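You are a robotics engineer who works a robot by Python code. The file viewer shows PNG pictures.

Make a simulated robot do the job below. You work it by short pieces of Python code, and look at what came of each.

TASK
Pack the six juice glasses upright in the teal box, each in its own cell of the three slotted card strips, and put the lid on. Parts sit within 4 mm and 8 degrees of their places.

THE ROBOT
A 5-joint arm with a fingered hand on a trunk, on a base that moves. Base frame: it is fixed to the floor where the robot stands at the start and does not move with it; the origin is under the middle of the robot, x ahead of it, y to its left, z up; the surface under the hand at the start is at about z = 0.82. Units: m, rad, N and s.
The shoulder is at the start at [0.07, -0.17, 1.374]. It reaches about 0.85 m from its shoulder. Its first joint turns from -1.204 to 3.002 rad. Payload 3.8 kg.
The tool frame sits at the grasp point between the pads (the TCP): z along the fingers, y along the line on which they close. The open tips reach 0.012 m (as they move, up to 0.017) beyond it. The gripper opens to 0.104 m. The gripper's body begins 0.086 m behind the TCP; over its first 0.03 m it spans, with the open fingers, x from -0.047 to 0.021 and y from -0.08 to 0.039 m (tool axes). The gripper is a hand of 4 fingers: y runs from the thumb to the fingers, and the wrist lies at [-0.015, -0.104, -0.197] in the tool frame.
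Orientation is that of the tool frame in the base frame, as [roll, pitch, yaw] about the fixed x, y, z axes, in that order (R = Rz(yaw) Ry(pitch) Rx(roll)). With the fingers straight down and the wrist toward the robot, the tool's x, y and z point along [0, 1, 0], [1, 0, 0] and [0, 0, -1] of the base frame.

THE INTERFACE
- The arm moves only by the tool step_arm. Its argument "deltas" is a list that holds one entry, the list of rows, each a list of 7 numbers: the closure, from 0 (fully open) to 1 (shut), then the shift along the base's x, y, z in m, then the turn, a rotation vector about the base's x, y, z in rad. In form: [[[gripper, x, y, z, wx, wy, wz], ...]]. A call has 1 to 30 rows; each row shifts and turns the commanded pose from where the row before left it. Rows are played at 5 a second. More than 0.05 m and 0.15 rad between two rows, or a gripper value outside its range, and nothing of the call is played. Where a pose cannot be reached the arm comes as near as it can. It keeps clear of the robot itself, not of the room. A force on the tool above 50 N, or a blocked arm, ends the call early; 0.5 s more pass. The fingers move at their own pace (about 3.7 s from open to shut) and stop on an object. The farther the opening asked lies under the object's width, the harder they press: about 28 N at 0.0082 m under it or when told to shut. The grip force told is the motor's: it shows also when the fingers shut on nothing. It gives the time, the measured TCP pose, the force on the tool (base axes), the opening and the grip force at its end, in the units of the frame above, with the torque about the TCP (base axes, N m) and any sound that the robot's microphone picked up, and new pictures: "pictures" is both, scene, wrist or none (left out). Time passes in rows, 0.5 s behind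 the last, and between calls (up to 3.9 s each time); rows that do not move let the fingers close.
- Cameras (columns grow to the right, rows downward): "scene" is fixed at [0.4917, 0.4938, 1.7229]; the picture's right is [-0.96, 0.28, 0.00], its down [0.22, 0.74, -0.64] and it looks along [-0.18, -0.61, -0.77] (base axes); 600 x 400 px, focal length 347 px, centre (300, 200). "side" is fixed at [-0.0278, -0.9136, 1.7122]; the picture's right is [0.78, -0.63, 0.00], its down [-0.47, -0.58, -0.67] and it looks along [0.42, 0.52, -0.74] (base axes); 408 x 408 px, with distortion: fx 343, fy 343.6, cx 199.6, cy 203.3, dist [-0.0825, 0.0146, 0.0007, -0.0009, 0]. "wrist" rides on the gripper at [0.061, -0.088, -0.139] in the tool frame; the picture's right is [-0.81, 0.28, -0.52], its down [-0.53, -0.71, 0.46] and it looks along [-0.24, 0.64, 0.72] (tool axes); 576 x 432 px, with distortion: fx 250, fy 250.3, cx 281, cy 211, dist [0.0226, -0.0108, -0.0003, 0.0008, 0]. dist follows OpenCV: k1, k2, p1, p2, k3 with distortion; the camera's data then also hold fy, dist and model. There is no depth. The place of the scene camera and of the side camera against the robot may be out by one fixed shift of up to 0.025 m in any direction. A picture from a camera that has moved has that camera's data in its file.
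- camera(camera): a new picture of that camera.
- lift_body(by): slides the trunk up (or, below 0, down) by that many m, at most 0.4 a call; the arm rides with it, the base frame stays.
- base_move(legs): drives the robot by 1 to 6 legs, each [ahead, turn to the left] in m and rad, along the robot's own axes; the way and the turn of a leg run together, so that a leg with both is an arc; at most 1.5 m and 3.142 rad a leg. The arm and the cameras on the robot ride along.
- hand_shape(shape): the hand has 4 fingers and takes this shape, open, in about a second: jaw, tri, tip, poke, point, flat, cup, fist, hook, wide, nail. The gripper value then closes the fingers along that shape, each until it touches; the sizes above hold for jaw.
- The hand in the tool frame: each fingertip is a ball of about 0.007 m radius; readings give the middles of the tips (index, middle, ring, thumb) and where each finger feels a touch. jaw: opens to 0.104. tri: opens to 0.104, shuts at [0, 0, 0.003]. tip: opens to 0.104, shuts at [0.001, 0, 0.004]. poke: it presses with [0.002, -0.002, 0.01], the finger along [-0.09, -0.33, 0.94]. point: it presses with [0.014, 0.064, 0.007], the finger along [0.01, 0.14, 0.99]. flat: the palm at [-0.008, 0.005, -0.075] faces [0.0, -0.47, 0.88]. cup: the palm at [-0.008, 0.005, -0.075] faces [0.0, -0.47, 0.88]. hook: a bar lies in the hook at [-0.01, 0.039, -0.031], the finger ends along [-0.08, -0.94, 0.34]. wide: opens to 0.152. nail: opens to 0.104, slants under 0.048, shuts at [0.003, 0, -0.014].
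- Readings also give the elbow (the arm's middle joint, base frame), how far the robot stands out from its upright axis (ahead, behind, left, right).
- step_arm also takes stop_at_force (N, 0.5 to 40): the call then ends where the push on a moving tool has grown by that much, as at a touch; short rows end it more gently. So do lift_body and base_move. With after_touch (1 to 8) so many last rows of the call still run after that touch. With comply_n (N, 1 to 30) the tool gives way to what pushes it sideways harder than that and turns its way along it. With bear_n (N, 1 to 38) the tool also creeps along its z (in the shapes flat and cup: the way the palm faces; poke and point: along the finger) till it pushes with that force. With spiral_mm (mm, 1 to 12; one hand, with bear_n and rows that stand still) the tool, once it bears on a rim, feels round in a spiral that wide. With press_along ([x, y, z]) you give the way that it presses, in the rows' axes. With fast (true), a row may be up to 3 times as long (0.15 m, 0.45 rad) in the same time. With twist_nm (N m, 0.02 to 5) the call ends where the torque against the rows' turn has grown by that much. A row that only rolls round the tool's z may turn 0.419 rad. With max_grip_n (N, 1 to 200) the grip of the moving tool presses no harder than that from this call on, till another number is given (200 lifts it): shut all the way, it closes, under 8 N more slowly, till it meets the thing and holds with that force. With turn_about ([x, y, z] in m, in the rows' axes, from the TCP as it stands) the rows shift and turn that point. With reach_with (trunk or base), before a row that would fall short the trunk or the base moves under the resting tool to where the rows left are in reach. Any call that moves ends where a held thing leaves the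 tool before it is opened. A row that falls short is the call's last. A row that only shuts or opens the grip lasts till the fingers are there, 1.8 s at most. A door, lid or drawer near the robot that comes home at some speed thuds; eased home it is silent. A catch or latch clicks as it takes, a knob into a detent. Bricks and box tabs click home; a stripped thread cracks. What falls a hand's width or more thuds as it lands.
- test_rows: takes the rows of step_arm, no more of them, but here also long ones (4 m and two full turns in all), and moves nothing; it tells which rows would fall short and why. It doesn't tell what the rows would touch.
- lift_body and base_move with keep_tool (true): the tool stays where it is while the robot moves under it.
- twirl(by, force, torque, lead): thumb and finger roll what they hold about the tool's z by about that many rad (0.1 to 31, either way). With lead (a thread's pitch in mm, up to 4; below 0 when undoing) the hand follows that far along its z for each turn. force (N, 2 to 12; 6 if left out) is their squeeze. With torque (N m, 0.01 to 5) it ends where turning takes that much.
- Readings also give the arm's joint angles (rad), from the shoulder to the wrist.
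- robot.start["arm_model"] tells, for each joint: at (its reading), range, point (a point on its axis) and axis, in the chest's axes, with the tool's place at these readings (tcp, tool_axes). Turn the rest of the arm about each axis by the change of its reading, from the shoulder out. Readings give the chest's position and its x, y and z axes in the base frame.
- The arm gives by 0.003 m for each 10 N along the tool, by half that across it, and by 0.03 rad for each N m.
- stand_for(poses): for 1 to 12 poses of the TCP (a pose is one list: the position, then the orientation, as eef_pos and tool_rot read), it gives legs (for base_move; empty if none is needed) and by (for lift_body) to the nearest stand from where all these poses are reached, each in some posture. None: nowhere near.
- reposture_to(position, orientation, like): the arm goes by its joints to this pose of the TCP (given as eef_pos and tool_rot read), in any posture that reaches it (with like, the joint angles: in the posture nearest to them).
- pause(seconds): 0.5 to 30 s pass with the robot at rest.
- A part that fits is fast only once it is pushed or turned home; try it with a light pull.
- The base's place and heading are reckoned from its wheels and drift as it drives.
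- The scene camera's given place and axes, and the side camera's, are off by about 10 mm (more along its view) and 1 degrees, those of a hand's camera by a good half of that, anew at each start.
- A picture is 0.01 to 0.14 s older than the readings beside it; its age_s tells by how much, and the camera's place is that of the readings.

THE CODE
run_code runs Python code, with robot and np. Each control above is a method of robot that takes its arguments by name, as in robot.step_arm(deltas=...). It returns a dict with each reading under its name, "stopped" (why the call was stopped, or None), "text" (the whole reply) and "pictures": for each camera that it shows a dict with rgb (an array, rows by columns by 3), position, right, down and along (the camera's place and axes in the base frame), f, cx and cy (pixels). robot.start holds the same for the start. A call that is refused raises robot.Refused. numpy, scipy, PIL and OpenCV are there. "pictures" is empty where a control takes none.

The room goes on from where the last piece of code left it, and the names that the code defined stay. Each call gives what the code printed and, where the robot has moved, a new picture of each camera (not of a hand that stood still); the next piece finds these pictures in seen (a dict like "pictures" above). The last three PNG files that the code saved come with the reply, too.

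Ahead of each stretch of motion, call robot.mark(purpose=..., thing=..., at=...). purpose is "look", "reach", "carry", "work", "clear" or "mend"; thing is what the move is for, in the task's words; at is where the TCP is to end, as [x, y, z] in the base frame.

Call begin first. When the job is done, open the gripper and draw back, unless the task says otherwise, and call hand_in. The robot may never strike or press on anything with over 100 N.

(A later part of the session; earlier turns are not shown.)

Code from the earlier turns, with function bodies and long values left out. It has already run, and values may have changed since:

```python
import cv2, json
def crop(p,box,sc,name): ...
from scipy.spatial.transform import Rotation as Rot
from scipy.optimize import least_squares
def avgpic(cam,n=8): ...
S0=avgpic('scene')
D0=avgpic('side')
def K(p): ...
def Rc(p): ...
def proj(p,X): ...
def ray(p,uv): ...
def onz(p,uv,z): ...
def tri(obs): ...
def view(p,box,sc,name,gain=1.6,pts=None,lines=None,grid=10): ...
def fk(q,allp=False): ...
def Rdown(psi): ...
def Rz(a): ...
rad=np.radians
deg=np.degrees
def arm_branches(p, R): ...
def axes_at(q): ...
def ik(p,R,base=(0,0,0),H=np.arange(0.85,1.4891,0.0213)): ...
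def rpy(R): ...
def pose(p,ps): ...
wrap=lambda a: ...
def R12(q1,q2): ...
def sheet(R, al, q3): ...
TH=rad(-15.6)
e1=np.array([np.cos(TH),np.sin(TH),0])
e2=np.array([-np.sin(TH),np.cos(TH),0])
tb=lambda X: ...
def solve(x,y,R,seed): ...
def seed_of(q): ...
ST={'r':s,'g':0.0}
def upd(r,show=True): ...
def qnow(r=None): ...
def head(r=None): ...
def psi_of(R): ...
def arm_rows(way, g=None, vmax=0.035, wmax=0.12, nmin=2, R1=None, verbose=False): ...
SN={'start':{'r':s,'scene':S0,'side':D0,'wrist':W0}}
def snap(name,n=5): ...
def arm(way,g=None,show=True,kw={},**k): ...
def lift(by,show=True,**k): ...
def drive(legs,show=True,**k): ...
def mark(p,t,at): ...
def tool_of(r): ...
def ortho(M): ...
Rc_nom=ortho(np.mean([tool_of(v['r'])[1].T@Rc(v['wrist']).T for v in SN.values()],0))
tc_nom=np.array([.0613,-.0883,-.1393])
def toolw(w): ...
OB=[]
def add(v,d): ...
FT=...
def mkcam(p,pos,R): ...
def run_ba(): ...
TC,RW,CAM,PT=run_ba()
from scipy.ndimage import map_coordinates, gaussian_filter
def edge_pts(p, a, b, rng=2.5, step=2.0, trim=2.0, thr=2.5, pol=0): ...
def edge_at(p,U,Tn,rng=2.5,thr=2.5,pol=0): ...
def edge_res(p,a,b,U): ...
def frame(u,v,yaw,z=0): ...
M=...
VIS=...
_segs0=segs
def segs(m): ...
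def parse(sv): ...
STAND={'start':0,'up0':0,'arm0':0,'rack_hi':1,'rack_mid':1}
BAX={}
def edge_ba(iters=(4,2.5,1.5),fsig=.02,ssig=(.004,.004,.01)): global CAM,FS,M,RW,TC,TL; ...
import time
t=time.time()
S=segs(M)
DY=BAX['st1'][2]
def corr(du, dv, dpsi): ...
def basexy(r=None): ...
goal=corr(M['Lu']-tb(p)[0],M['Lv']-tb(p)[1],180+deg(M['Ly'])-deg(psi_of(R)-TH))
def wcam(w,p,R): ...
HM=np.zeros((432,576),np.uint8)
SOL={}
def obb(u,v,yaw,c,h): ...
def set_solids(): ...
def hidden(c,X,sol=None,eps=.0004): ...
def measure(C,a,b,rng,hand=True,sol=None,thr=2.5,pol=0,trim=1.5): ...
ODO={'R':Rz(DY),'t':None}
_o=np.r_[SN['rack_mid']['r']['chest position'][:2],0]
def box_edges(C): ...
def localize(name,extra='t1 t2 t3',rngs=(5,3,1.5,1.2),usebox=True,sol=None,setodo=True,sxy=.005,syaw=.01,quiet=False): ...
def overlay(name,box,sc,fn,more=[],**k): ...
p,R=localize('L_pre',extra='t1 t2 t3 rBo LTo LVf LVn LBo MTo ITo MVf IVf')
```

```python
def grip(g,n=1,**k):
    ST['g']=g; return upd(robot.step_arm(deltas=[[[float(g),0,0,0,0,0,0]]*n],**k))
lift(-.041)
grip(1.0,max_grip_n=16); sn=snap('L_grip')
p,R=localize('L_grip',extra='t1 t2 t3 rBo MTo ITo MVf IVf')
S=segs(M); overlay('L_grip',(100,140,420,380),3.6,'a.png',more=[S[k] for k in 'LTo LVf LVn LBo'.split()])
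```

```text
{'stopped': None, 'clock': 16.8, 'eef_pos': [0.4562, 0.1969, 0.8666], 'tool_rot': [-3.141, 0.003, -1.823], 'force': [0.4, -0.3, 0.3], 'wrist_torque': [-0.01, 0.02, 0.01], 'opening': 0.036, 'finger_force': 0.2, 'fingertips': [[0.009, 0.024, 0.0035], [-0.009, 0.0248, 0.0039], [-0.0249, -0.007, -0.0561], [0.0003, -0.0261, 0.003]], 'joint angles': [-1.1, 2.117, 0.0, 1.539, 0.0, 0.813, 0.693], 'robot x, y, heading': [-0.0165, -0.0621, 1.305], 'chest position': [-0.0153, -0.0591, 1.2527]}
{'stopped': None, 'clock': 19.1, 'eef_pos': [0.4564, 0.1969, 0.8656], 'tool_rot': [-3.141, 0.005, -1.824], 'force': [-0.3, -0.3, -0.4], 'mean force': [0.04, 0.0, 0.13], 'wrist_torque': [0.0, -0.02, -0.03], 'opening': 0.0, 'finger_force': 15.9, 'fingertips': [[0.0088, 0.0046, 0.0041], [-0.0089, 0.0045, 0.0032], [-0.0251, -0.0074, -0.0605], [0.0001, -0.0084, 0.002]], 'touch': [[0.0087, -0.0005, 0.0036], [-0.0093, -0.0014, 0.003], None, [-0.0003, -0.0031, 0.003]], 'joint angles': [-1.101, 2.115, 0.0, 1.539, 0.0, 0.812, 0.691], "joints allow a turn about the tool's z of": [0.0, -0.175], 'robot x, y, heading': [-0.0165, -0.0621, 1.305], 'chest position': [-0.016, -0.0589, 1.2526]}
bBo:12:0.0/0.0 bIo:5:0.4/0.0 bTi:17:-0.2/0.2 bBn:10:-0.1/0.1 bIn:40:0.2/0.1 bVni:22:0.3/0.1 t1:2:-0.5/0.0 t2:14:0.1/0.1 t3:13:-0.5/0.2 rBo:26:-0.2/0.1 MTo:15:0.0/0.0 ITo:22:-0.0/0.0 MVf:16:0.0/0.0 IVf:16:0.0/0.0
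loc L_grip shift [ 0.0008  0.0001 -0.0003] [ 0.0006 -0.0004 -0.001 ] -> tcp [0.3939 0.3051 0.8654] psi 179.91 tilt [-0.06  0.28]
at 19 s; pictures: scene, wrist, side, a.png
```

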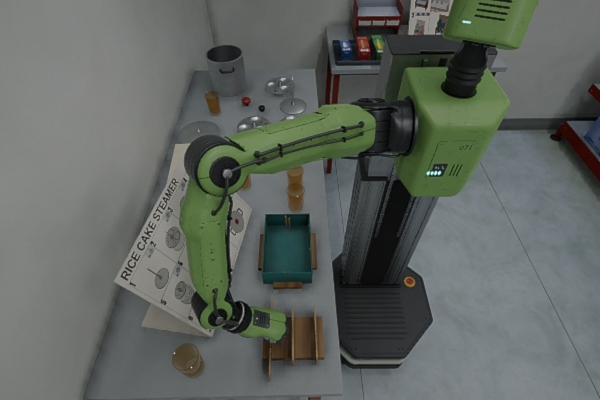

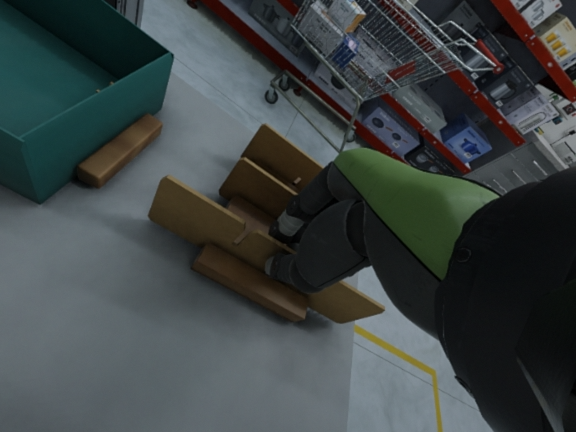

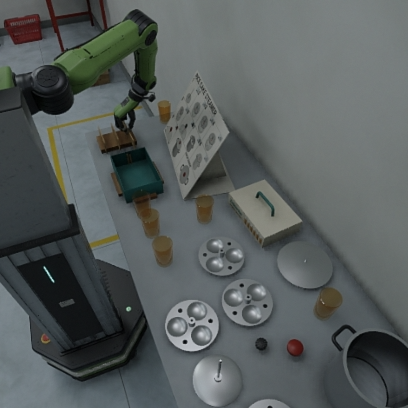

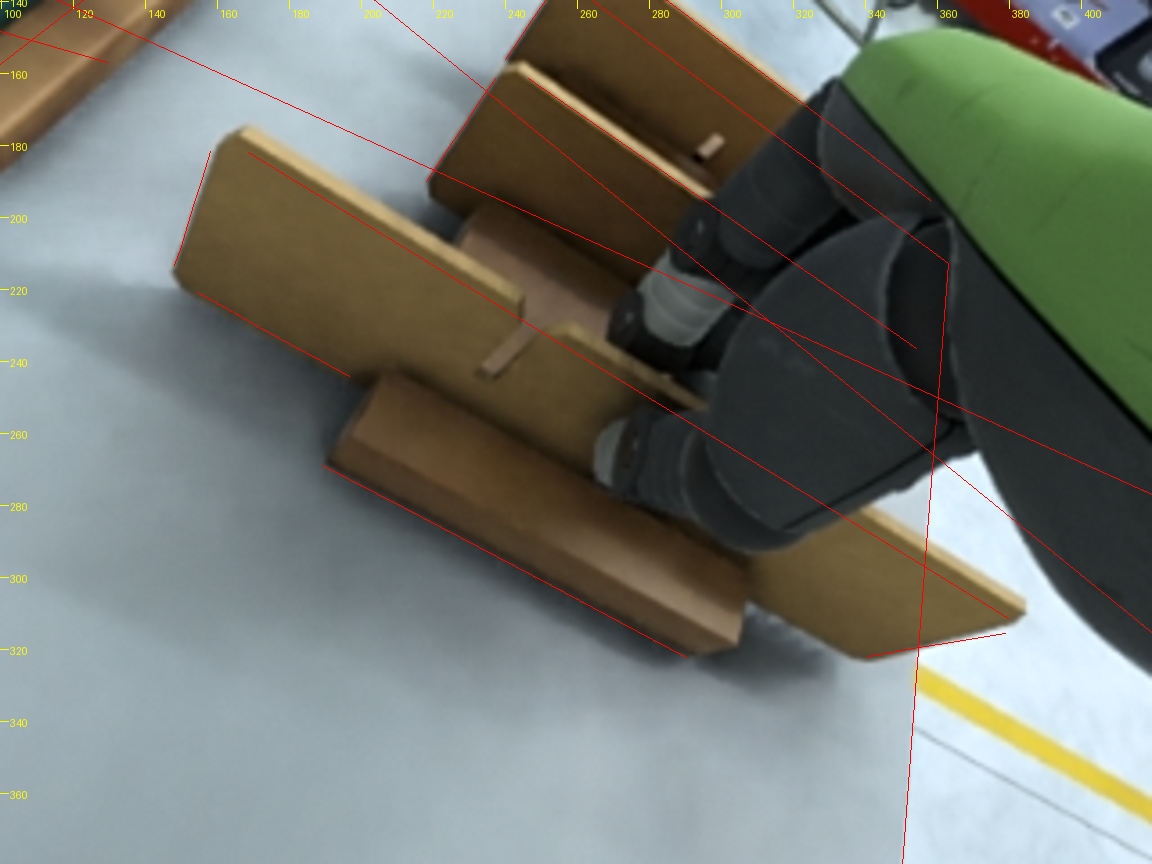

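```python
BC=M['bu']*e1+M['bv']*e2
mark('carry','long slotted card strip',BC+[0,0,.867])
lift(.088); snap('L_up')
drive([(-.2565,0)]); sn=snap('L_box',8)
for k in ('L',): SOL.pop(k,None)
p,R=localize('L_box',extra='t1 t2 t3')
overlay('L_box',(100,100,460,432),3.2,'a.png')
view(sn['scene'],(245,200,335,300),11,'b.png')
view(sn['side'],(85,108,175,212),11,'c.png')
```

```text
{'stopped': None, 'clock': 20.6, 'eef_pos': [0.456, 0.1965, 0.9533], 'tool_rot': [3.138, 0.0, -1.822], 'force': [0.4, 1.1, 0.4], 'wrist_torque': [-0.01, 0.0, -0.03], 'opening': 0.0, 'finger_force': 16.0, 'fingertips': [[0.0088, 0.0046, 0.0041], [-0.0102, 0.0044, 0.003], [-0.0248, -0.0038, -0.0654], [0.0001, -0.0084, 0.002]], 'touch': [[0.0092, -0.0005, 0.004], [-0.01, 0.0003, 0.0034], None, [0.0, -0.0029, 0.0035]], 'joint angles': [-1.101, 2.117, 0.0, 1.538, 0.0, 0.817, 0.693], 'robot x, y, heading': [-0.0165, -0.0621, 1.305], 'chest position': [-0.0148, -0.0594, 1.3404]}
{'stopped': None, 'clock': 22.3, 'eef_pos': [0.388, -0.0523, 0.9556], 'tool_rot': [3.138, 0.004, -1.828], 'force': [-0.2, -0.1, -0.6], 'wrist_torque': [0.02, 0.01, -0.03], 'opening': 0.0, 'finger_force': 15.7, 'fingertips': [[0.0088, 0.0046, 0.0041], [-0.0102, 0.0044, 0.003], [-0.0248, -0.0038, -0.0654], [0.0001, -0.0084, 0.002]], 'touch': [[0.0089, 0.0003, 0.0043], [-0.0098, -0.0004, 0.003], None, [-0.0002, -0.0027, 0.0029]], 'joint angles': [-1.1, 2.117, 0.0, 1.538, 0.0, 0.817, 0.693], 'robot x, y, heading': [-0.0843, -0.3078, 1.303], 'chest position': [-0.0844, -0.3082, 1.3401]}
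bBo:12:-0.2/0.3 bIo:40:-0.4/0.4 bTi:23:0.1/0.1 bTn:15:0.0/0.1 bTf:22:-0.1/0.2 bVno:11:0.5/0.2 bVfo:7:-0.1/0.1 t2:12:-0.1/0.1 t3:28:-0.2/0.2
loc L_box shift [-0.0018 -0.0016 -0.0001] [-0.0014  0.002   0.0045] -> tcp [0.3884 0.0452 0.955 ] psi 179.94 tilt [-0.26  0.19]
at 22 s; pictures: scene, wrist, side, a.png, b.png, c.png
```

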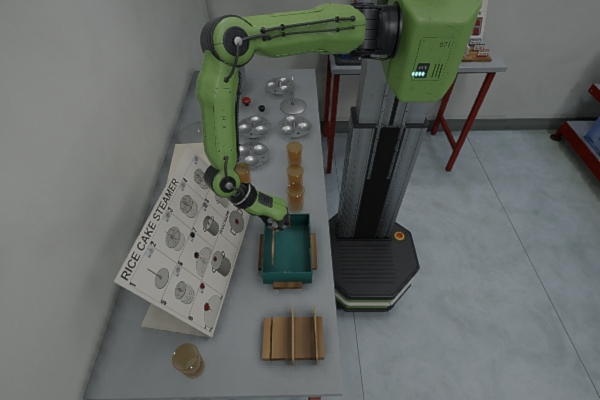

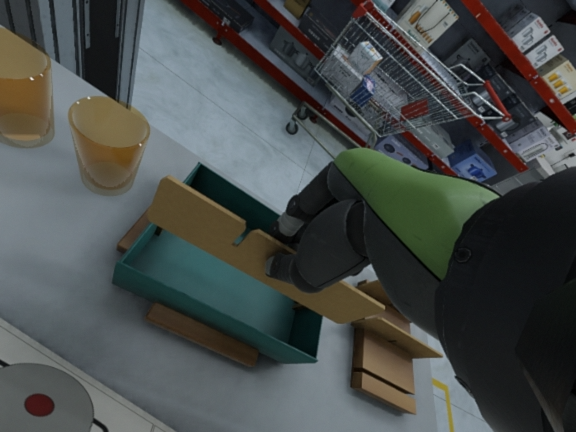

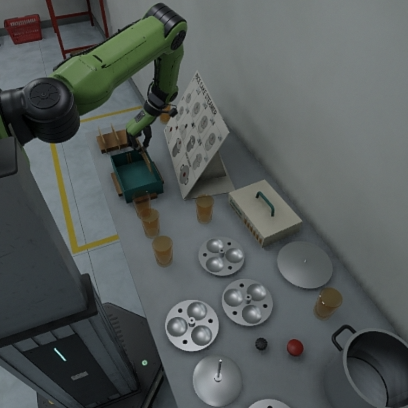

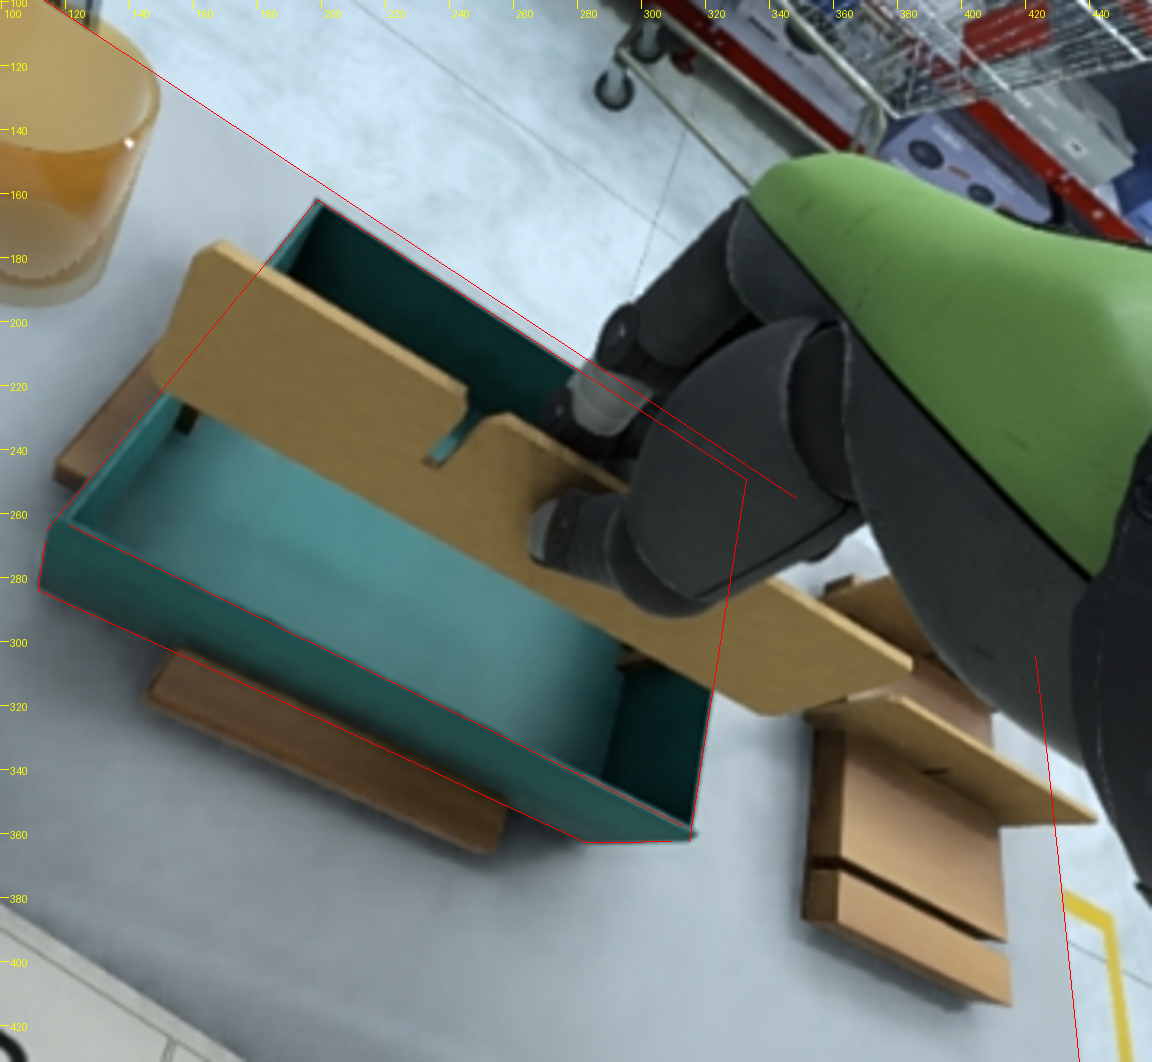

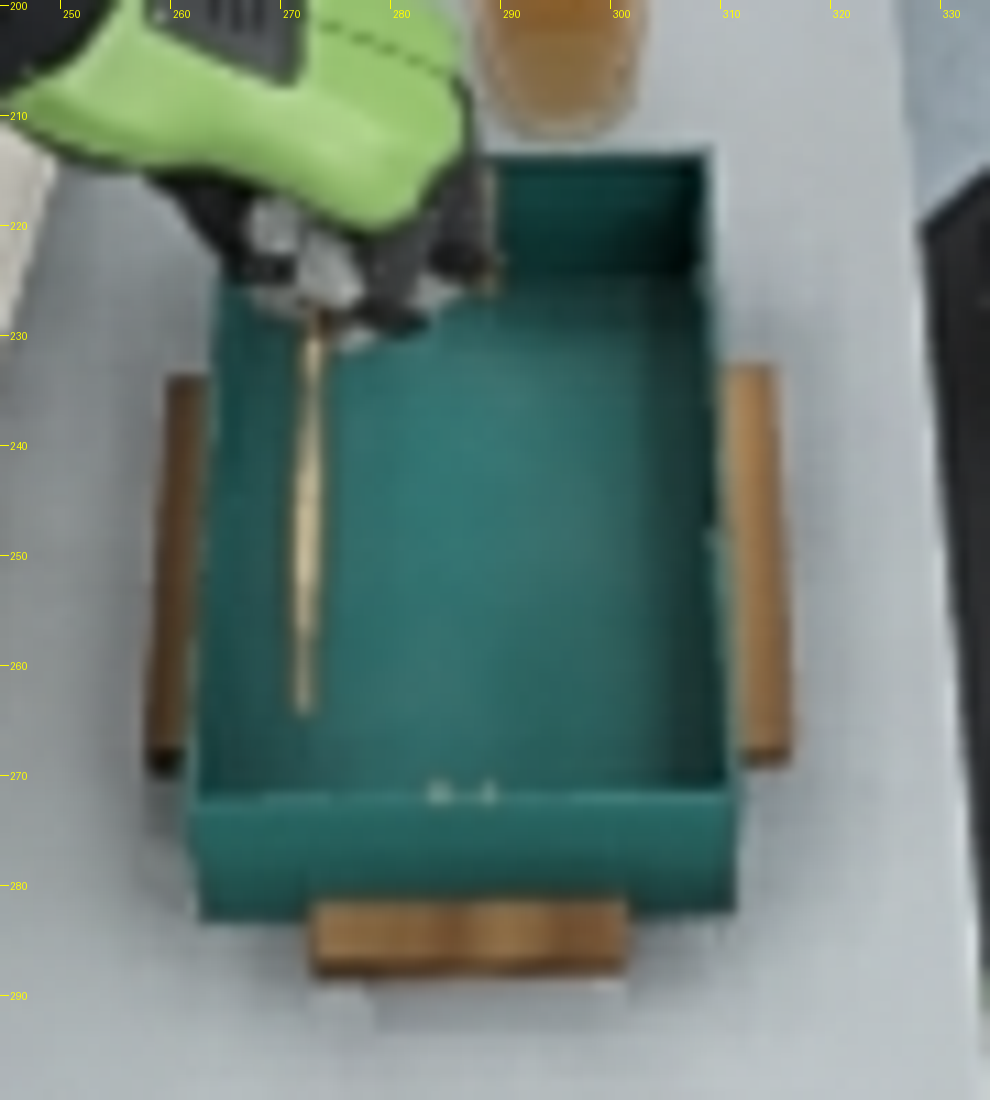

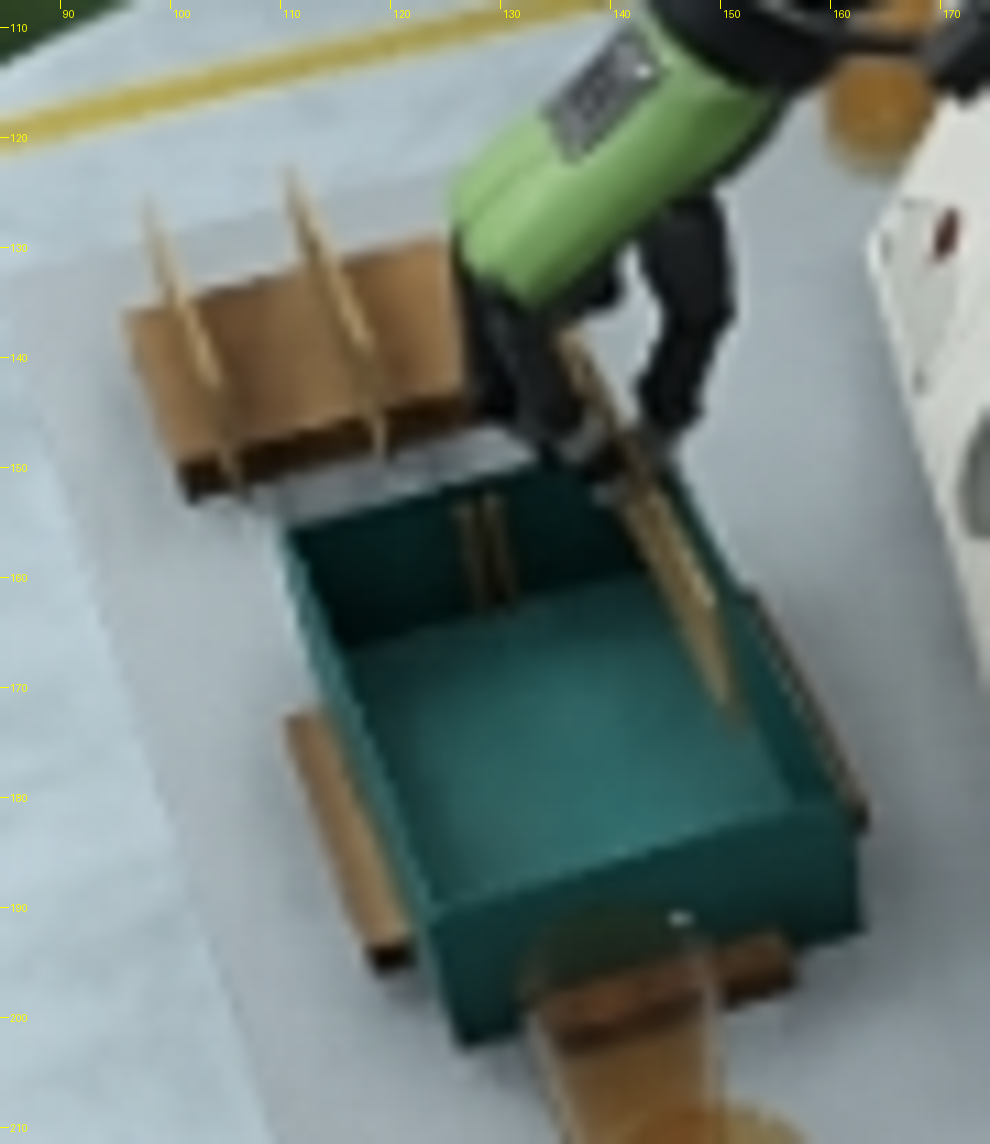

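```python
def strip_segs(o,R,l,h,t=None):
    # o: middle of the top edge, R: x along the strip, y toward the fingers, z down
    t=t or M['st']; F=lambda x,y,z:o+R@np.array([x,y,z]); c=.007; S={}
    cuts=[(-l+c,-.042),(-.026,.026),(.042,l-c)] if l>.08 else [(-l+c,-.001),(.001,l-c)]
    for i,(a,b) in enumerate(cuts): S['To%d'%i]=(F(a,-t,0),F(b,-t,0))
    S['B0']=(F(-l+c,-t,h),F(-.009,-t,h)); S['B1']=(F(.009,-t,h),F(l-c,-t,h))
    S['V+']=(F(l,-t,c),F(l,-t,h-c)); S['V-']=(F(-l,-t,c),F(-l,-t,h-c))
    return S
def fit_held(name,l,x0,h=None,rngs=(4,2,1.2,1.),fn=None,sig=(.005,.005,.005,.05,.05,.05)):
    h=h or M['sh']-M['sb']; C=wcam(SN[name]['wrist'],np.zeros(3),np.eye(3)); x=np.array(x0,float); none={'n':(np.ones(3)*9,np.eye(3),np.ones(3)*.01)}
    G=lambda x:strip_segs(x[:3],Rot.from_rotvec(x[3:]).as_matrix(),l,h)
    for rng in rngs:
        S=G(x); ED=[(k,measure(C,*S[k],rng,sol=none,pol=1 if k[0]=='T' else 0,thr=2)) for k in S]; ED=[e for e in ED if len(e[1])>1]
        def f(y):
            S=G(y); return np.concatenate([(y-x0)/sig]+[edge_res(C,*S[k],U)/.25/np.sqrt(max(1,len(U)/4)) for k,U in ED])
        res=least_squares(f,x,loss='soft_l1',f_scale=.5,x_scale=.002); x=res.x
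    S=G(x); print(' '.join('%s:%d:%.1f/%.1f'%(k,len(U),np.median(edge_res(C,*S[k],U)),edge_res(C,*S[k],U).std()) for k,U in ED))
    print('held',name,x[:3],deg(x[3:]).round(2),'+-',np.sqrt(np.diag(np.linalg.inv(res.jac.T@res.jac))))
    if fn: view(C,(120,150,420,350),4,fn,lines=list(S.values()),grid=20)
    return x
for n in('L_grip','L_up','L_box'): HX=fit_held(n,M['Ll'],[-.002,.001,-.010,0,0,0],fn='a.png')
def held_world(name,x,l,h=None):
    h=h or M['sh']-M['sb']; p,R=TL[name]; Rs=R@Rot.from_rotvec(x[3:]).as_matrix(); o=p+R@x[:3]
    return np.array([o+Rs@np.array(v) for v in((l,0,0),(-l,0,0),(-l,0,h),(l,0,h))]),Rs
Q,Rs=held_world('L_box',HX,M['Ll']); print(tb(Q))
def fixedcam(name,c): return {**CAM[c],'rgb':SN[name][c]['rgb'],'f32':SN[name][c]['f32'],'sm':gaussian_filter(SN[name][c]['f32'],(.5,.5,0))}
Fb=frame(M['bu'],M['bv'],M['by'],M['z0'])
GP=[Fb(0,sg*.097,z) for sg in(1,-1) for z in(.057,.003)]
view(fixedcam('L_box','scene'),(245,200,335,300),11,'b.png',pts=np.r_[Q,GP])
view(fixedcam('L_box','side'),(85,108,175,212),11,'c.png',pts=np.r_[Q,GP])
for a,b in(((99.9+.5,211),(101.3,120.6)),((107,204),(111.3,113.2))): print(tb(tri([(CAM['rack_hi'],a),(CAM['rack_mid'],b)])[0]))
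```

```text
To0:14:-0.0/0.0 To1:4:0.1/0.0 To2:39:-0.1/0.0 B0:6:0.0/0.0 B1:20:0.0/0.2 V+:16:0.0/0.1 V-:18:0.0/0.2
held L_grip [-0.0024  0.0026 -0.0119] [ 3.22 -0.12 -0.21] +- [0.0004 0.0003 0.0005 0.0031 0.0062 0.004 ]
To0:14:-0.0/0.0 To1:4:0.1/0.0 To2:39:-0.0/0.0 B0:6:0.0/0.0 B1:39:-0.0/0.1 V+:17:0.0/0.1 V-:18:-0.0/0.1
held L_up [-0.0025  0.0028 -0.0118] [ 4.13 -0.02 -0.46] +- [0.0004 0.0003 0.0005 0.003  0.0062 0.0041]
To0:14:-0.0/0.0 To1:4:0.1/0.0 To2:39:-0.0/0.0 B0:6:-0.0/0.2 B1:39:0.0/0.1 V+:13:0.0/0.2 V-:16:0.0/0.2
held L_box [-0.0026  0.0027 -0.0119] [ 4.07  0.   -0.47] +- [0.0004 0.0004 0.0005 0.0031 0.0069 0.0045]
[[ 0.3864 -0.0517  0.9666]
 [ 0.385   0.1471  0.9672]
 [ 0.3888  0.1473  0.9096]
 [ 0.3903 -0.0515  0.909 ]]
[0.3604 0.145  0.872 ]
[0.3471 0.1443 0.8716]
at 22 s; pictures: a.png, b.png, c.png
```

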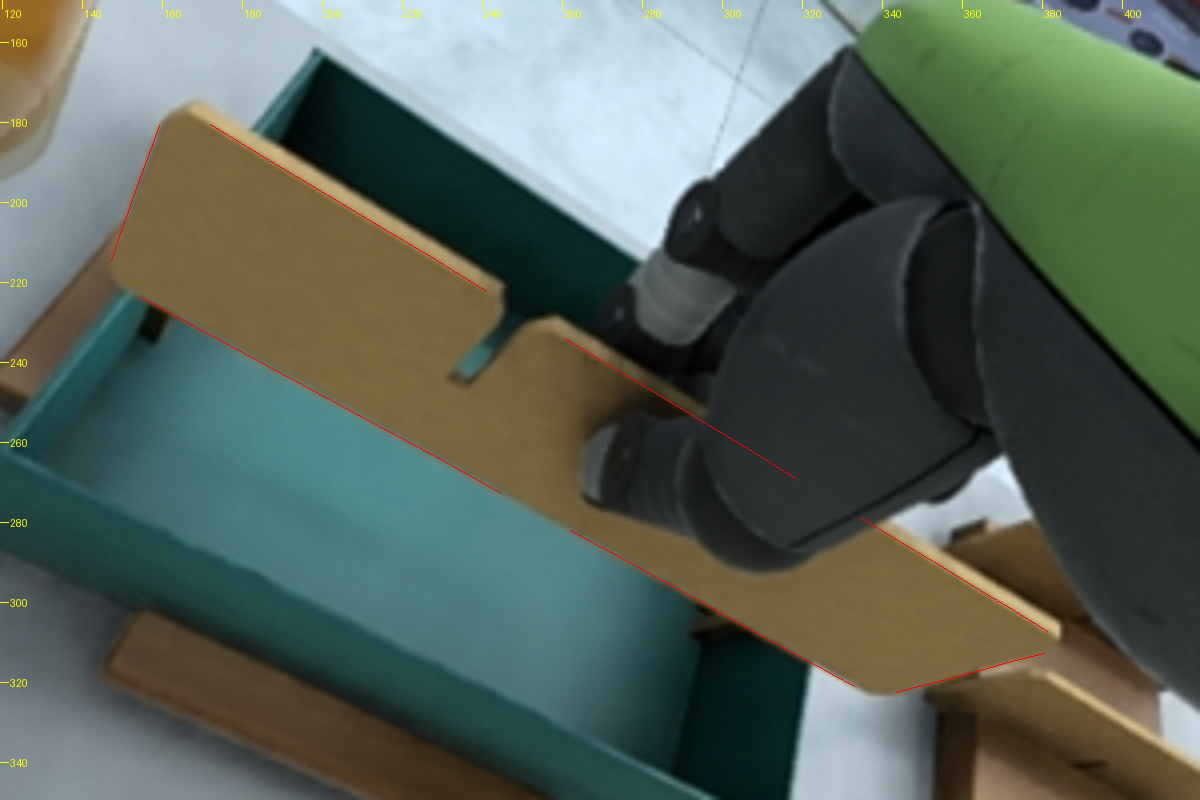

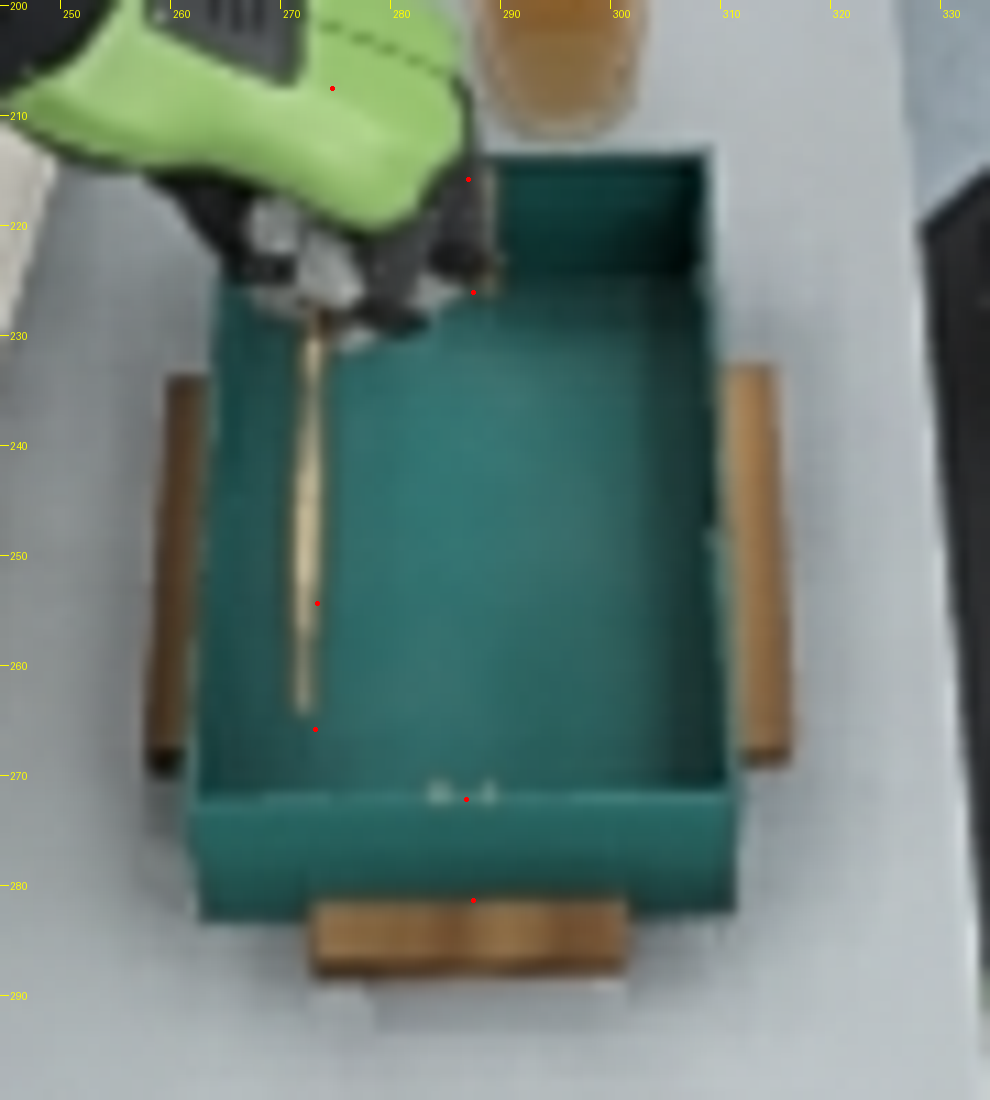

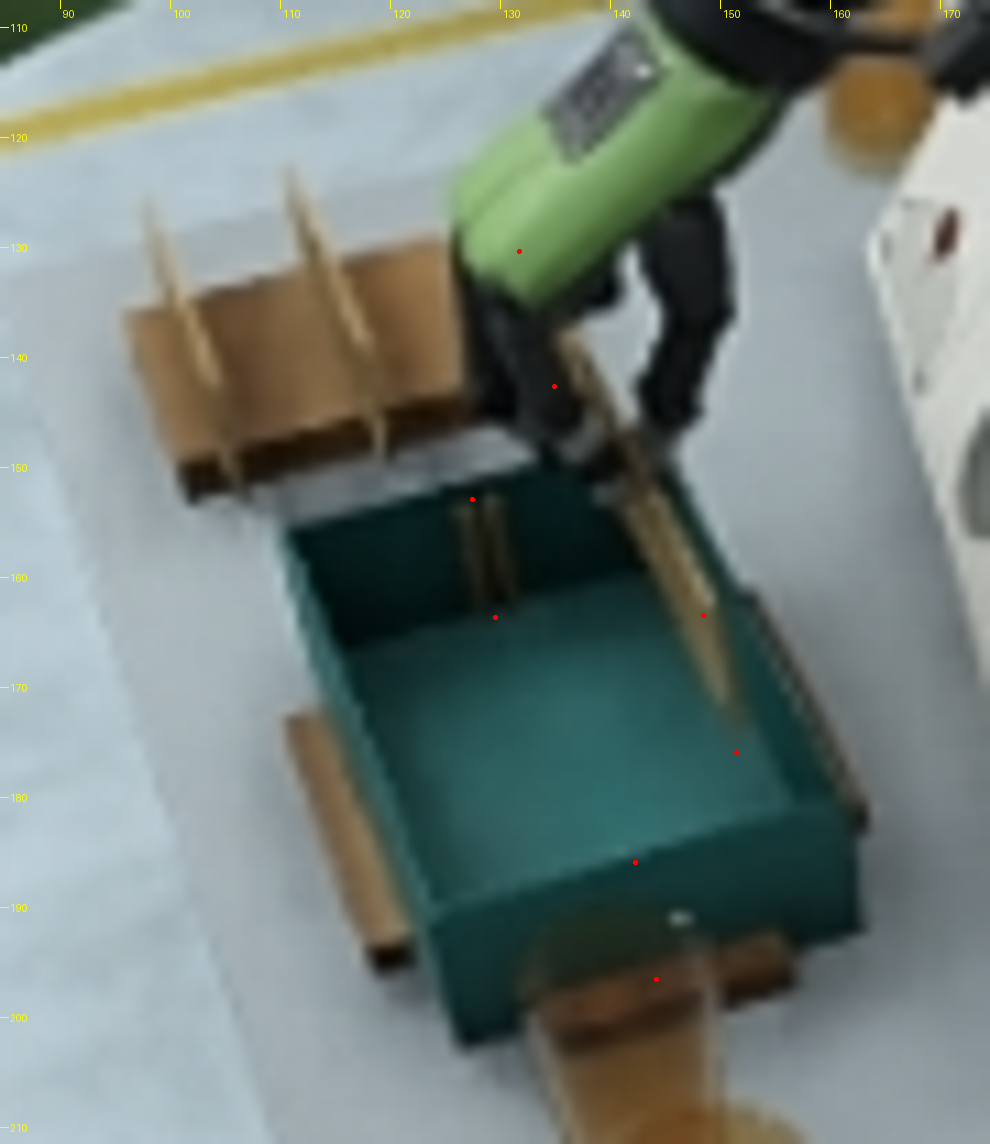

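```python
def ridge(p,rows,u0):
    out=[]
    for v in rows:
        a=p['f32'][v,int(u0)-4:int(u0)+5]; g=a[:,0]-.3*a[:,1]; g=np.clip(g-(g.min()+.25*np.ptp(g)),0,None); out.append((int(u0)-4+(g*np.arange(9)).sum()/g.sum(),v))
    return np.array(out)
RID=ridge(SN['L_box']['scene'],[233,236,240,244,248,252,255,258,261,263],272); print(RID.T)
odo_save=dict(ODO); ODO['R']=Rz(DY); ODO['t']=_o-Rz(DY)@_o+np.r_[BAX['st1'][:2],0]
def held_solid(name,x,l):
    p,R=TL[name]; h=M['sh']-M['sb']; Rs=R@Rot.from_rotvec(x[3:]).as_matrix(); return (p+R@x[:3]+Rs@[0,0,h/2],Rs,np.array([l+.003,.004,h/2+.003]))
localize('L_up',extra='t1 t2 t3 rBo',setodo=False); localize('L_up',extra='t1 t2 t3 rBo MTo ITo MVf IVf',sol={**SOL,'h':held_solid('L_up',HX,M['Ll'])},setodo=False)
ODO.update(odo_save); localize('L_box',extra='t1 t2 t3 rBo rTn rBf MTo MVn',sol={**SOL,'h':held_solid('L_box',HX,M['Ll'])})
STAND.update(L_pre=1,L_grip=1,L_up=1,L_box=2)
none={'n':(np.ones(3)*9,np.eye(3),np.ones(3)*.01)}
def held_meas(name,x,l):
    C=wcam(SN[name]['wrist'],np.zeros(3),np.eye(3)); S=strip_segs(x[:3],Rot.from_rotvec(x[3:]).as_matrix(),l,M['sh']-M['sb'])
    return [(k,U) for k in S for U in [measure(C,*S[k],1.,sol=none,pol=1 if k[0]=='T' else 0,thr=2)] if len(U)>1]
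HELD={'hL':dict(view='L_box',l='Ll',ED=held_meas('L_box',HX,M['Ll']),touch=(0,-.0016,.003),ridge=[('scene',0,RID[:3]),('scene',1,RID[-1:])])}; BAX['hL']=HX.copy()
EDS={}
S=segs(M)
for v,sv in VIS.items():
    EDS[v]=[(k,U) for k,t0,t1 in parse(sv) for U in [edge_pts(CAM[v],S[k][0]+(S[k][1]-S[k][0])*t0,S[k][0]+(S[k][1]-S[k][0])*t1,rng=1.,trim=1.5)] if len(U)>1]
for v in('L_pre','L_grip','L_up','L_box'): EDS[v]=CAM[v]['ED']
INTR=np.zeros(3)
def wcam(w,p,R,tc=None,Rw=None,fs=None,intr=None):
    if 'sm' not in w: w['sm']=gaussian_filter(w['f32'],(.5,.5,0))
    tc=TC if tc is None else tc; Rw=RW if Rw is None else Rw; fs=fs or FS; intr=INTR if intr is None else intr
    c=mkcam(w,p+R@tc,R@Rw); c['f']=w['f']*fs; c['fy']=w['fy']*fs; c['cx']=w['cx']+intr[0]*250; c['cy']=w['cy']+intr[1]*250; c['dist']=w['dist']+[intr[2],0,0,0,0]; return c
def full_ba(isig=(.008,.008,.005),touch=.0005):
    global TC,RW,M,FS,INTR
    views=list(STAND); raw={'scene':S0,'side':D0,**{v:SN[v]['wrist'] for v in views}}
    names=['h1','h2','h3','hc','hfoot','mslot','islot','cl_o','cl_i','sign_top','sign_bot']
    blocks={'w':BAX['w'],'f':BAX['f'],'in':INTR,'M':np.array(list(M.values())),'X':np.ravel([PT[n] for n in names]),'scene':BAX['scene'],'side':BAX['side']}
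    for v in views: blocks[v]=BAX.get(v,np.zeros(6))
    for k in set(STAND.values())-{0}: blocks['st%d'%k]=BAX.get('st%d'%k,BAX['st1'])
    for k in HELD: blocks[k]=BAX[k]
    ix=np.cumsum([0]+[len(b) for b in blocks.values()]); x=np.concatenate(list(blocks.values())); split=lambda x:{k:x[ix[i]:ix[i+1]] for i,k in enumerate(blocks)}
    T0={v:((toolw(raw[v])[0]+tool_of(SN[v]['r'])[0])/2,ortho(toolw(raw[v])[1]+tool_of(SN[v]['r'])[1])) for v in views}
    def unpack(x):
        B=split(x); tc=tc_nom+B['w'][:3]; Rw=Rc_nom@Rot.from_rotvec(B['w'][3:]).as_matrix(); C={};T={}
        for i,c in enumerate(('scene','side')):
            C[c]=mkcam(raw[c],raw[c]['position']+B[c][:3],Rot.from_rotvec(B[c][3:]).as_matrix()@ortho(Rc(raw[c]).T)); k=1+B['f'][i+1]; C[c]['f']=raw[c]['f']*k; C[c]['fy']=raw[c].get('fy',raw[c]['f'])*k
        for v in views:
            p,R=T0[v]; d=B[v]; p=p+d[:3]; R=Rot.from_rotvec(d[3:]).as_matrix()@R
            if STAND[v]:
                d=B['st%d'%STAND[v]]; o=np.r_[SN[v]['r']['chest position'][:2],0]; Z=Rz(d[2]); p=o+Z@(p-o)+[d[0],d[1],0]; R=Z@R
            T[v]=(p,R); C[v]=wcam(raw[v],p,R,tc,Rw,1+B['f'][0],B['in'])
        return B,tc,Rw,C,T,dict(zip(M,B['M']))
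    def eres(C,ED,S,det,v):
        U=np.concatenate([u for _,u in ED]); n=np.array([len(u) for _,u in ED]); A=np.array([S[k] for k,_ in ED])-C['position']
        N=np.cross(A[:,0],A[:,1]); N/=np.linalg.norm(N,axis=1)[:,None]; e=(ray(C,U)*np.repeat(N,n,0)).sum(1)*C['f']
        if det: print(v,' '.join('%s:%.2f'%(k,np.median(ee)) for (k,_),ee in zip(ED,np.split(e,np.cumsum(n))) if abs(np.median(ee))>.25))
        return e/.25/np.repeat(np.sqrt(np.maximum(1,n/3)),n)
    def f(x,det=False):
        B,tc,Rw,C,T,m=unpack(x); S=segs(m); X=B['X'].reshape(-1,3)
        r=[B['w']/.012,B['f']/.02,B['in']/isig,B['scene']/.02,B['side']/.02,[(m['bt']-.003)/.0005,(m['st']-.0016)/.0003]]
        r+=[B[v]/np.array([.0006,.0006,.0006,.0015,.0015,.0015]) for v in views]+[B[k]/[.004,.004,.02] for k in B if k[:2]=='st' and k!='start']
        for v,k,uv in OB:
            if k in names: r.append((proj(C[v],X[names.index(k)])[0]-uv)/.6)
        for v,c,i,uv,sg in FT:
            p,R=T[v]; r.append((proj(C[v if c=='wrist' else c],p+R@SN[v]['r']['fingertips'][i])[0]-uv)/sg)
            if det: print('ft',(r[-1]*sg).round(1),end='; ')
        for v,ED in EDS.items(): r.append(eres(C[v],ED,S,det,v))
        for k,H in HELD.items():
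            p,R=T[H['view']]; Rh=Rot.from_rotvec(B[k][3:]).as_matrix(); o=p+R@B[k][:3]; Rs=R@Rh; h=m['sh']-m['sb']
            r.append(eres(C[H['view']],H['ED'],strip_segs(o,Rs,m[H['l']],h,m['st']),det,k))
            r.append([(np.array(H['touch'])-B[k][:3])@Rh[:,1]/touch])
            if det: print('touch',r[-1][0]*touch)
            for c,lv,U in H['ridge']:
                r.append(edge_res(C[c],o+Rs@[.09,0,lv*h],o+Rs@[-.09,0,lv*h],U)/.3)
                if det: print('ridge',r[-1]*.3)
        return np.concatenate(r)
    res=least_squares(f,x,loss='soft_l1',f_scale=1.,x_scale=.003,max_nfev=15); x=res.x; print('cost',res.cost)
    f(x,True); sd=split(np.sqrt(np.diag(np.linalg.pinv(res.jac.T@res.jac))))
    B,TC,RW,C,T,M=unpack(x); BAX.update(B); FS=1+B['f'][0]; INTR=B['in']; TL.update(T)
    for v in C: C[v]['ED']=EDS.get(v,[]); CAM[v]=C[v]
    for k in B:
        if k not in['M','X']+views: print(k,B[k],'+-',sd[k])
    print({k:round(float(v),4) for k,v in M.items()}); set_solids()
    for n in 'MI':
        if n in SOL: SOL[n]=obb(M[n+'u'],M[n+'v'],M[n+'y'],(0,0,(M['sh']+M['sb'])/2),(M['st'],M['Sl'],(M['sh']-M['sb'])/2))
inbox=lambda X:(np.array(X)-frame(M['bu'],M['bv'],M['by'],M['z0'])(0,0,0))@Rz(TH+M['by'])
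print('before',inbox(Q))
t=time.time(); full_ba(); print(time.time()-t); HX=BAX['hL']
Q,Rs=held_world('L_box',HX,M['Ll']); print(inbox(Q))
```

```text
[[272.9334 272.8775 272.7734 272.5793 272.4087 272.278  272.1805 272.1192 272.088  272.1196]
 [233.     236.     240.     244.     248.     252.     255.     258.     261.     263.    ]]
bBo:11:-0.2/0.0 bIo:12:0.3/0.0 bTi:32:-0.1/0.1 bBn:11:-0.0/0.2 bIn:40:0.1/0.2 bVni:13:0.2/0.1 t1:6:-0.6/0.3 t2:17:-0.0/0.1 t3:33:-0.1/0.1 rBo:31:-0.2/0.4
loc L_up shift [-0.0004 -0.0006  0.0004] [ 0.      0.0001 -0.0004] -> tcp [0.3924 0.3053 0.9535] psi 180.02 tilt [-0.26  0.03]
bBo:11:-0.2/0.0 bIo:12:0.3/0.0 bTi:32:-0.1/0.1 bBn:11:-0.0/0.1 bIn:40:0.1/0.1 bVni:13:0.2/0.1 t1:7:-0.9/0.2 t2:18:0.0/0.1 t3:33:-0.1/0.1 rBo:29:-0.1/0.4 ITo:23:-0.1/0.0 IVf:9:-0.0/0.0
loc L_up shift [-0.0002 -0.0007  0.0004] [ 0.     -0.0001 -0.0014] -> tcp [0.3926 0.3053 0.9535] psi 179.96 tilt [-0.25  0.03]
bBo:12:-0.2/0.3 bIo:39:-0.5/0.4 bTi:23:0.1/0.1 bTn:15:0.2/0.2 bTf:19:-0.0/0.3 bVno:12:0.2/0.1 bVfo:7:-0.1/0.1 t2:13:0.1/0.1 t3:29:-0.2/0.3 rBo:21:0.2/0.5 rTn:23:-0.1/0.1 rBf:19:-0.4/0.1 MTo:33:-0.1/0.1 MVn:11:0.0/0.1
loc L_box shift [-0.0001  0.     -0.0002] [-0.002   0.0024  0.0016] -> tcp [0.3883 0.0452 0.9548] psi 180.03 tilt [-0.28  0.14]
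before [[ 0.0323 -0.1013  0.1516]
 [ 0.0315  0.0975  0.1522]
 [ 0.0353  0.0977  0.0947]
 [ 0.0361 -0.1011  0.0941]]
cost 178.08640318799758
ft [-1.  -0.3]; ft [-0.  0.]; ft [-0.1 -0.5]; ft [-0.4 -0.2]; ft [-1.4 -0.9]; ft [ 1.1 -3.8]; ft [-0.4 -0.3]; ft [-0.2  0.3]; ft [ 0.5 -0.7]; ft [-0.8 -0.1]; ft [ 0.3 -0.2]; rack_hi 
rack_mid 
arm0 bTi:0.61 bBo:-0.41
start 
up0 
scene bTo:-0.48 bTi:0.37 bBn:0.42
side bTi:-0.65 rTo:0.29
L_pre 
L_grip bTi:-0.32 bIn:0.28
L_up bBo:-0.26 bIo:0.25 t1:-0.51
L_box bVno:0.27 rBo:0.30 rBf:-0.32
hL 
touch -0.001737910245580149
ridge [0.225  0.2029 0.2026]
ridge [0.5447]
w [ 0.0027 -0.006  -0.0109 -0.0086  0.0037 -0.0006] +- [0.0009 0.001  0.0012 0.0032 0.0029 0.0035]
f [-0.0176 -0.006  -0.0011] +- [0.0025 0.0072 0.0107]
in [-0.0047  0.0036  0.0028] +- [0.0026 0.0029 0.002 ]
scene [-0.0171  0.0014 -0.0025 -0.0112 -0.0011 -0.0049] +- [0.0057 0.0071 0.0056 0.0039 0.0047 0.0047]
side [-0.013  -0.0054 -0.0026  0.0016  0.0021 -0.0002] +- [0.0068 0.009  0.0089 0.003  0.0046 0.0049]
st1 [-0.      0.0021 -0.0205] +- [0.0029 0.0023 0.0024]
st2 [-0.0037 -0.0006 -0.0166] +- [0.0028 0.0019 0.003 ]
hL [-0.0019  0.0013 -0.0133  0.0703  0.0002 -0.0102] +- [0.0007 0.0008 0.0012 0.0054 0.0075 0.0068]
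{'z0': 0.8161, 'bu': 0.3546, 'bv': 0.0502, 'by': 0.0035, 'bw': 0.0691, 'bl': 0.1026, 'bh': 0.0605, 'ru': 0.3396, 'rv': 0.3079, 'ry': -0.0045, 'rw': 0.0756, 'rl': 0.0502, 'rh': 0.0208, 'Lu': 0.3944, 'Lv': 0.3077, 'Ly': -0.0007, 'Ll': 0.0987, 'Mu': 0.3389, 'Mv': 0.3076, 'My': 0.001, 'Iu': 0.2832, 'Iv': 0.3075, 'Iy': -0.0007, 'Sl': 0.065, 'st': 0.0017, 'sh': 0.061, 'sb': 0.0039, 'du': 0.6948, 'dv': -0.2943, 'dy': 0.0619, 'dw': 0.0738, 'dl': 0.1077, 'dh': 0.0552, 'tu': 0.2244, 'tv': 0.4334, 'ty': -0.0009, 'bt': 0.0035}
4.976526260375977
[[ 0.0338 -0.1012  0.1521]
 [ 0.0328  0.0961  0.1527]
 [ 0.0364  0.0963  0.0958]
 [ 0.0375 -0.1011  0.0952]]
at 22 s; pictures: none, as the robot has not moved
```

```python
def setodo(name):
    p,R=TL[name]; po,Ro=toolw(SN[name]['wrist']); pe,Re=tool_of(SN[name]['r']); a=wrap(psi_of(R)-psi_of(ortho(Ro+Re))); ODO['R']=Rz(a); ODO['t']=(p-Rz(a)@(po+pe)/2)*[1,1,0]
def goal_for(cur,pt,Rt):
    p,R=cur; Rh=ODO['R']@Rz(head()); pf,Rf=fk(qnow()); pg=pf+Rh.T@(pt-p); Rg=Rh.T@Rt@R.T@Rh@Rf; a=wrap(psi_of(Rg)-.5)+.5
    return (pg[0],pg[1],deg(a)),Rot.from_matrix(Rdown(a).T@Rg).as_rotvec()
def strip_goal(x,bx,by,psi,zfrac=.7):
    Rs=Rdown(TH+M['by']+rad(psi)); Rt=Rs@Rot.from_rotvec(x[3:]).as_matrix().T; o=frame(M['bu'],M['bv'],M['by'],M['z0'])(bx,by,.06); return o-Rt@x[:3],Rt
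setodo('L_box')
goal,tilt=goal_for(TL['L_box'],*strip_goal(HX,-.0005,0,180)); print(goal,deg(tilt))
rows,P,Qq=arm_rows([goal],R1=tilt,nmin=5,verbose=True); print(robot.test_rows(deltas=[rows])['text'][:200])
zend=P[2]+ST['r']['chest position'][2]
assert zend>.932
arm([goal],R1=tilt,nmin=5)
z=(ST['r']['eef_pos'][2]+fk(qnow())[0][2]+ST['r']['chest position'][2])/2
lift(.927-z); sn=snap('L_over',8)
HX=fit_held('L_over',M['Ll'],HX)
def loc_held(name,x,l,extra='t1 t2 t3 rBo rTn rBf',**k):
    pe,Re=tool_of(SN[name]['r']); TL[name]=(ODO['R']@pe+ODO['t'],ODO['R']@Re)
    return localize(name,extra=extra,sol={**SOL,'h':held_solid(name,x,l)},**k)
loc_held('L_over',HX,M['Ll'],extra='t1 t2 t3 rBo rTn rBf MTo MVn')
Q,Rs=held_world('L_over',HX,M['Ll']); print(inbox(Q))
overlay('L_over',(100,130,460,432),3.2,'a.png')
view(fixedcam('L_over','scene'),(245,200,335,300),11,'b.png',pts=Q)
view(fixedcam('L_over','side'),(85,108,175,212),11,'c.png',pts=Q)
```

```text
(np.float64(0.3727429073304813), np.float64(-0.3533718858050661), np.float64(90.43506045936357)) [-3.8115  0.0556 -0.    ]
rows 5 end [ 0.3727 -0.3534 -0.3646] [-1.0282  2.1155  1.6296  0.8107  0.7437] z range 0.9541 0.9755 0.9755
every row is in reach
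fingertips at the last pose, as now bent (base frame): [[0.349, -0.047, 0.972], [0.353, -0.028, 0.973], [0.37, -0.017, 1.041], [0.363, -0.041, 0.974]]
rows 5 end [ 0.3727 -0.3534 -0.3646] [-1.0282  2.1155  1.6296  0.8107  0.7437] z range 0.9541 0.9755 0.9755
{'stopped': None, 'clock': 23.8, 'eef_pos': [0.3568, -0.0386, 0.9761], 'tool_rot': [3.076, 0.0, -1.838], 'force': [0.2, 0.5, -0.5], 'wrist_torque': [0.01, 0.01, 0.0], 'opening': 0.0, 'finger_force': 16.4, 'fingertips': [[0.0062, 0.0039, 0.0044], [-0.0098, 0.004, 0.003], [-0.0248, -0.0038, -0.0654], [0.0001, -0.0084, 0.002]], 'touch': [[0.0072, 0.0, 0.0039], [-0.0102, 0.0003, 0.0028], None, [-0.0006, -0.0028, 0.0027]], 'joint angles': [-1.026, 2.114, 0.0, 1.632, 0.0, 0.808, 0.747], "joints allow a turn about the tool's z of": [0.0, -0.349], 'robot x, y, heading': [-0.0843, -0.3075, 1.303], 'chest position': [-0.0834, -0.3036, 1.3409]}
chest-frame tcp [ 0.3728 -0.3532 -0.3643] psi 90.21 tilt [-0.06  3.82] err mm [0.1 0.2 0.3] None
{'stopped': None, 'clock': 25.0, 'eef_pos': [0.3548, -0.0385, 0.9279], 'tool_rot': [3.076, 0.0, -1.838], 'force': [-0.9, -0.5, 0.3], 'wrist_torque': [-0.02, -0.03, -0.01], 'opening': 0.0, 'finger_force': 16.0, 'fingertips': [[0.0062, 0.0039, 0.0044], [-0.0092, 0.0038, 0.0043], [-0.0248, -0.0038, -0.0654], [-0.0018, -0.0083, 0.0032]], 'touch': [[0.0078, 0.0003, 0.005], [-0.0091, 0.0013, 0.003], None, [-0.0014, -0.0029, 0.0033]], 'joint angles': [-1.026, 2.114, 0.0, 1.634, 0.0, 0.806, 0.745], 'robot x, y, heading': [-0.0843, -0.3075, 1.303], 'chest position': [-0.0849, -0.3034, 1.292]}
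To0:15:0.0/0.0 To1:3:0.0/0.0 To2:39:-0.1/0.0 B0:8:-0.1/0.1 B1:39:0.1/0.1 V+:16:0.0/0.3 V-:18:0.0/0.1
held L_over [-0.0027  0.0019 -0.0122] [4.93 0.71 0.67] +- [0.0004 0.0004 0.0005 0.0034 0.0063 0.0043]
bBo:8:0.0/0.4 bIo:38:0.3/0.5 bTi:22:-0.3/0.1 bTn:18:0.9/0.2 bTf:27:-0.1/0.1 bVno:16:0.0/0.1 t1:3:0.2/0.0 t2:9:-0.0/0.1 t3:26:-0.1/0.1 rTn:17:0.1/0.1 rBf:31:0.0/0.1 MTo:26:-0.2/0.0 MVn:10:0.2/0.0
loc L_over shift [ 0.0006 -0.002  -0.0001] [-0.001 -0.001 -0.001] -> tcp [0.3541 0.0484 0.9276] psi 179.38 tilt [-3.76  0.02]
[[-0.0042 -0.0978  0.1251]
 [ 0.0009  0.0995  0.1225]
 [ 0.0021  0.0987  0.0655]
 [-0.003  -0.0986  0.0681]]
at 25 s; pictures: scene, wrist, side, a.png, b.png, c.png
```

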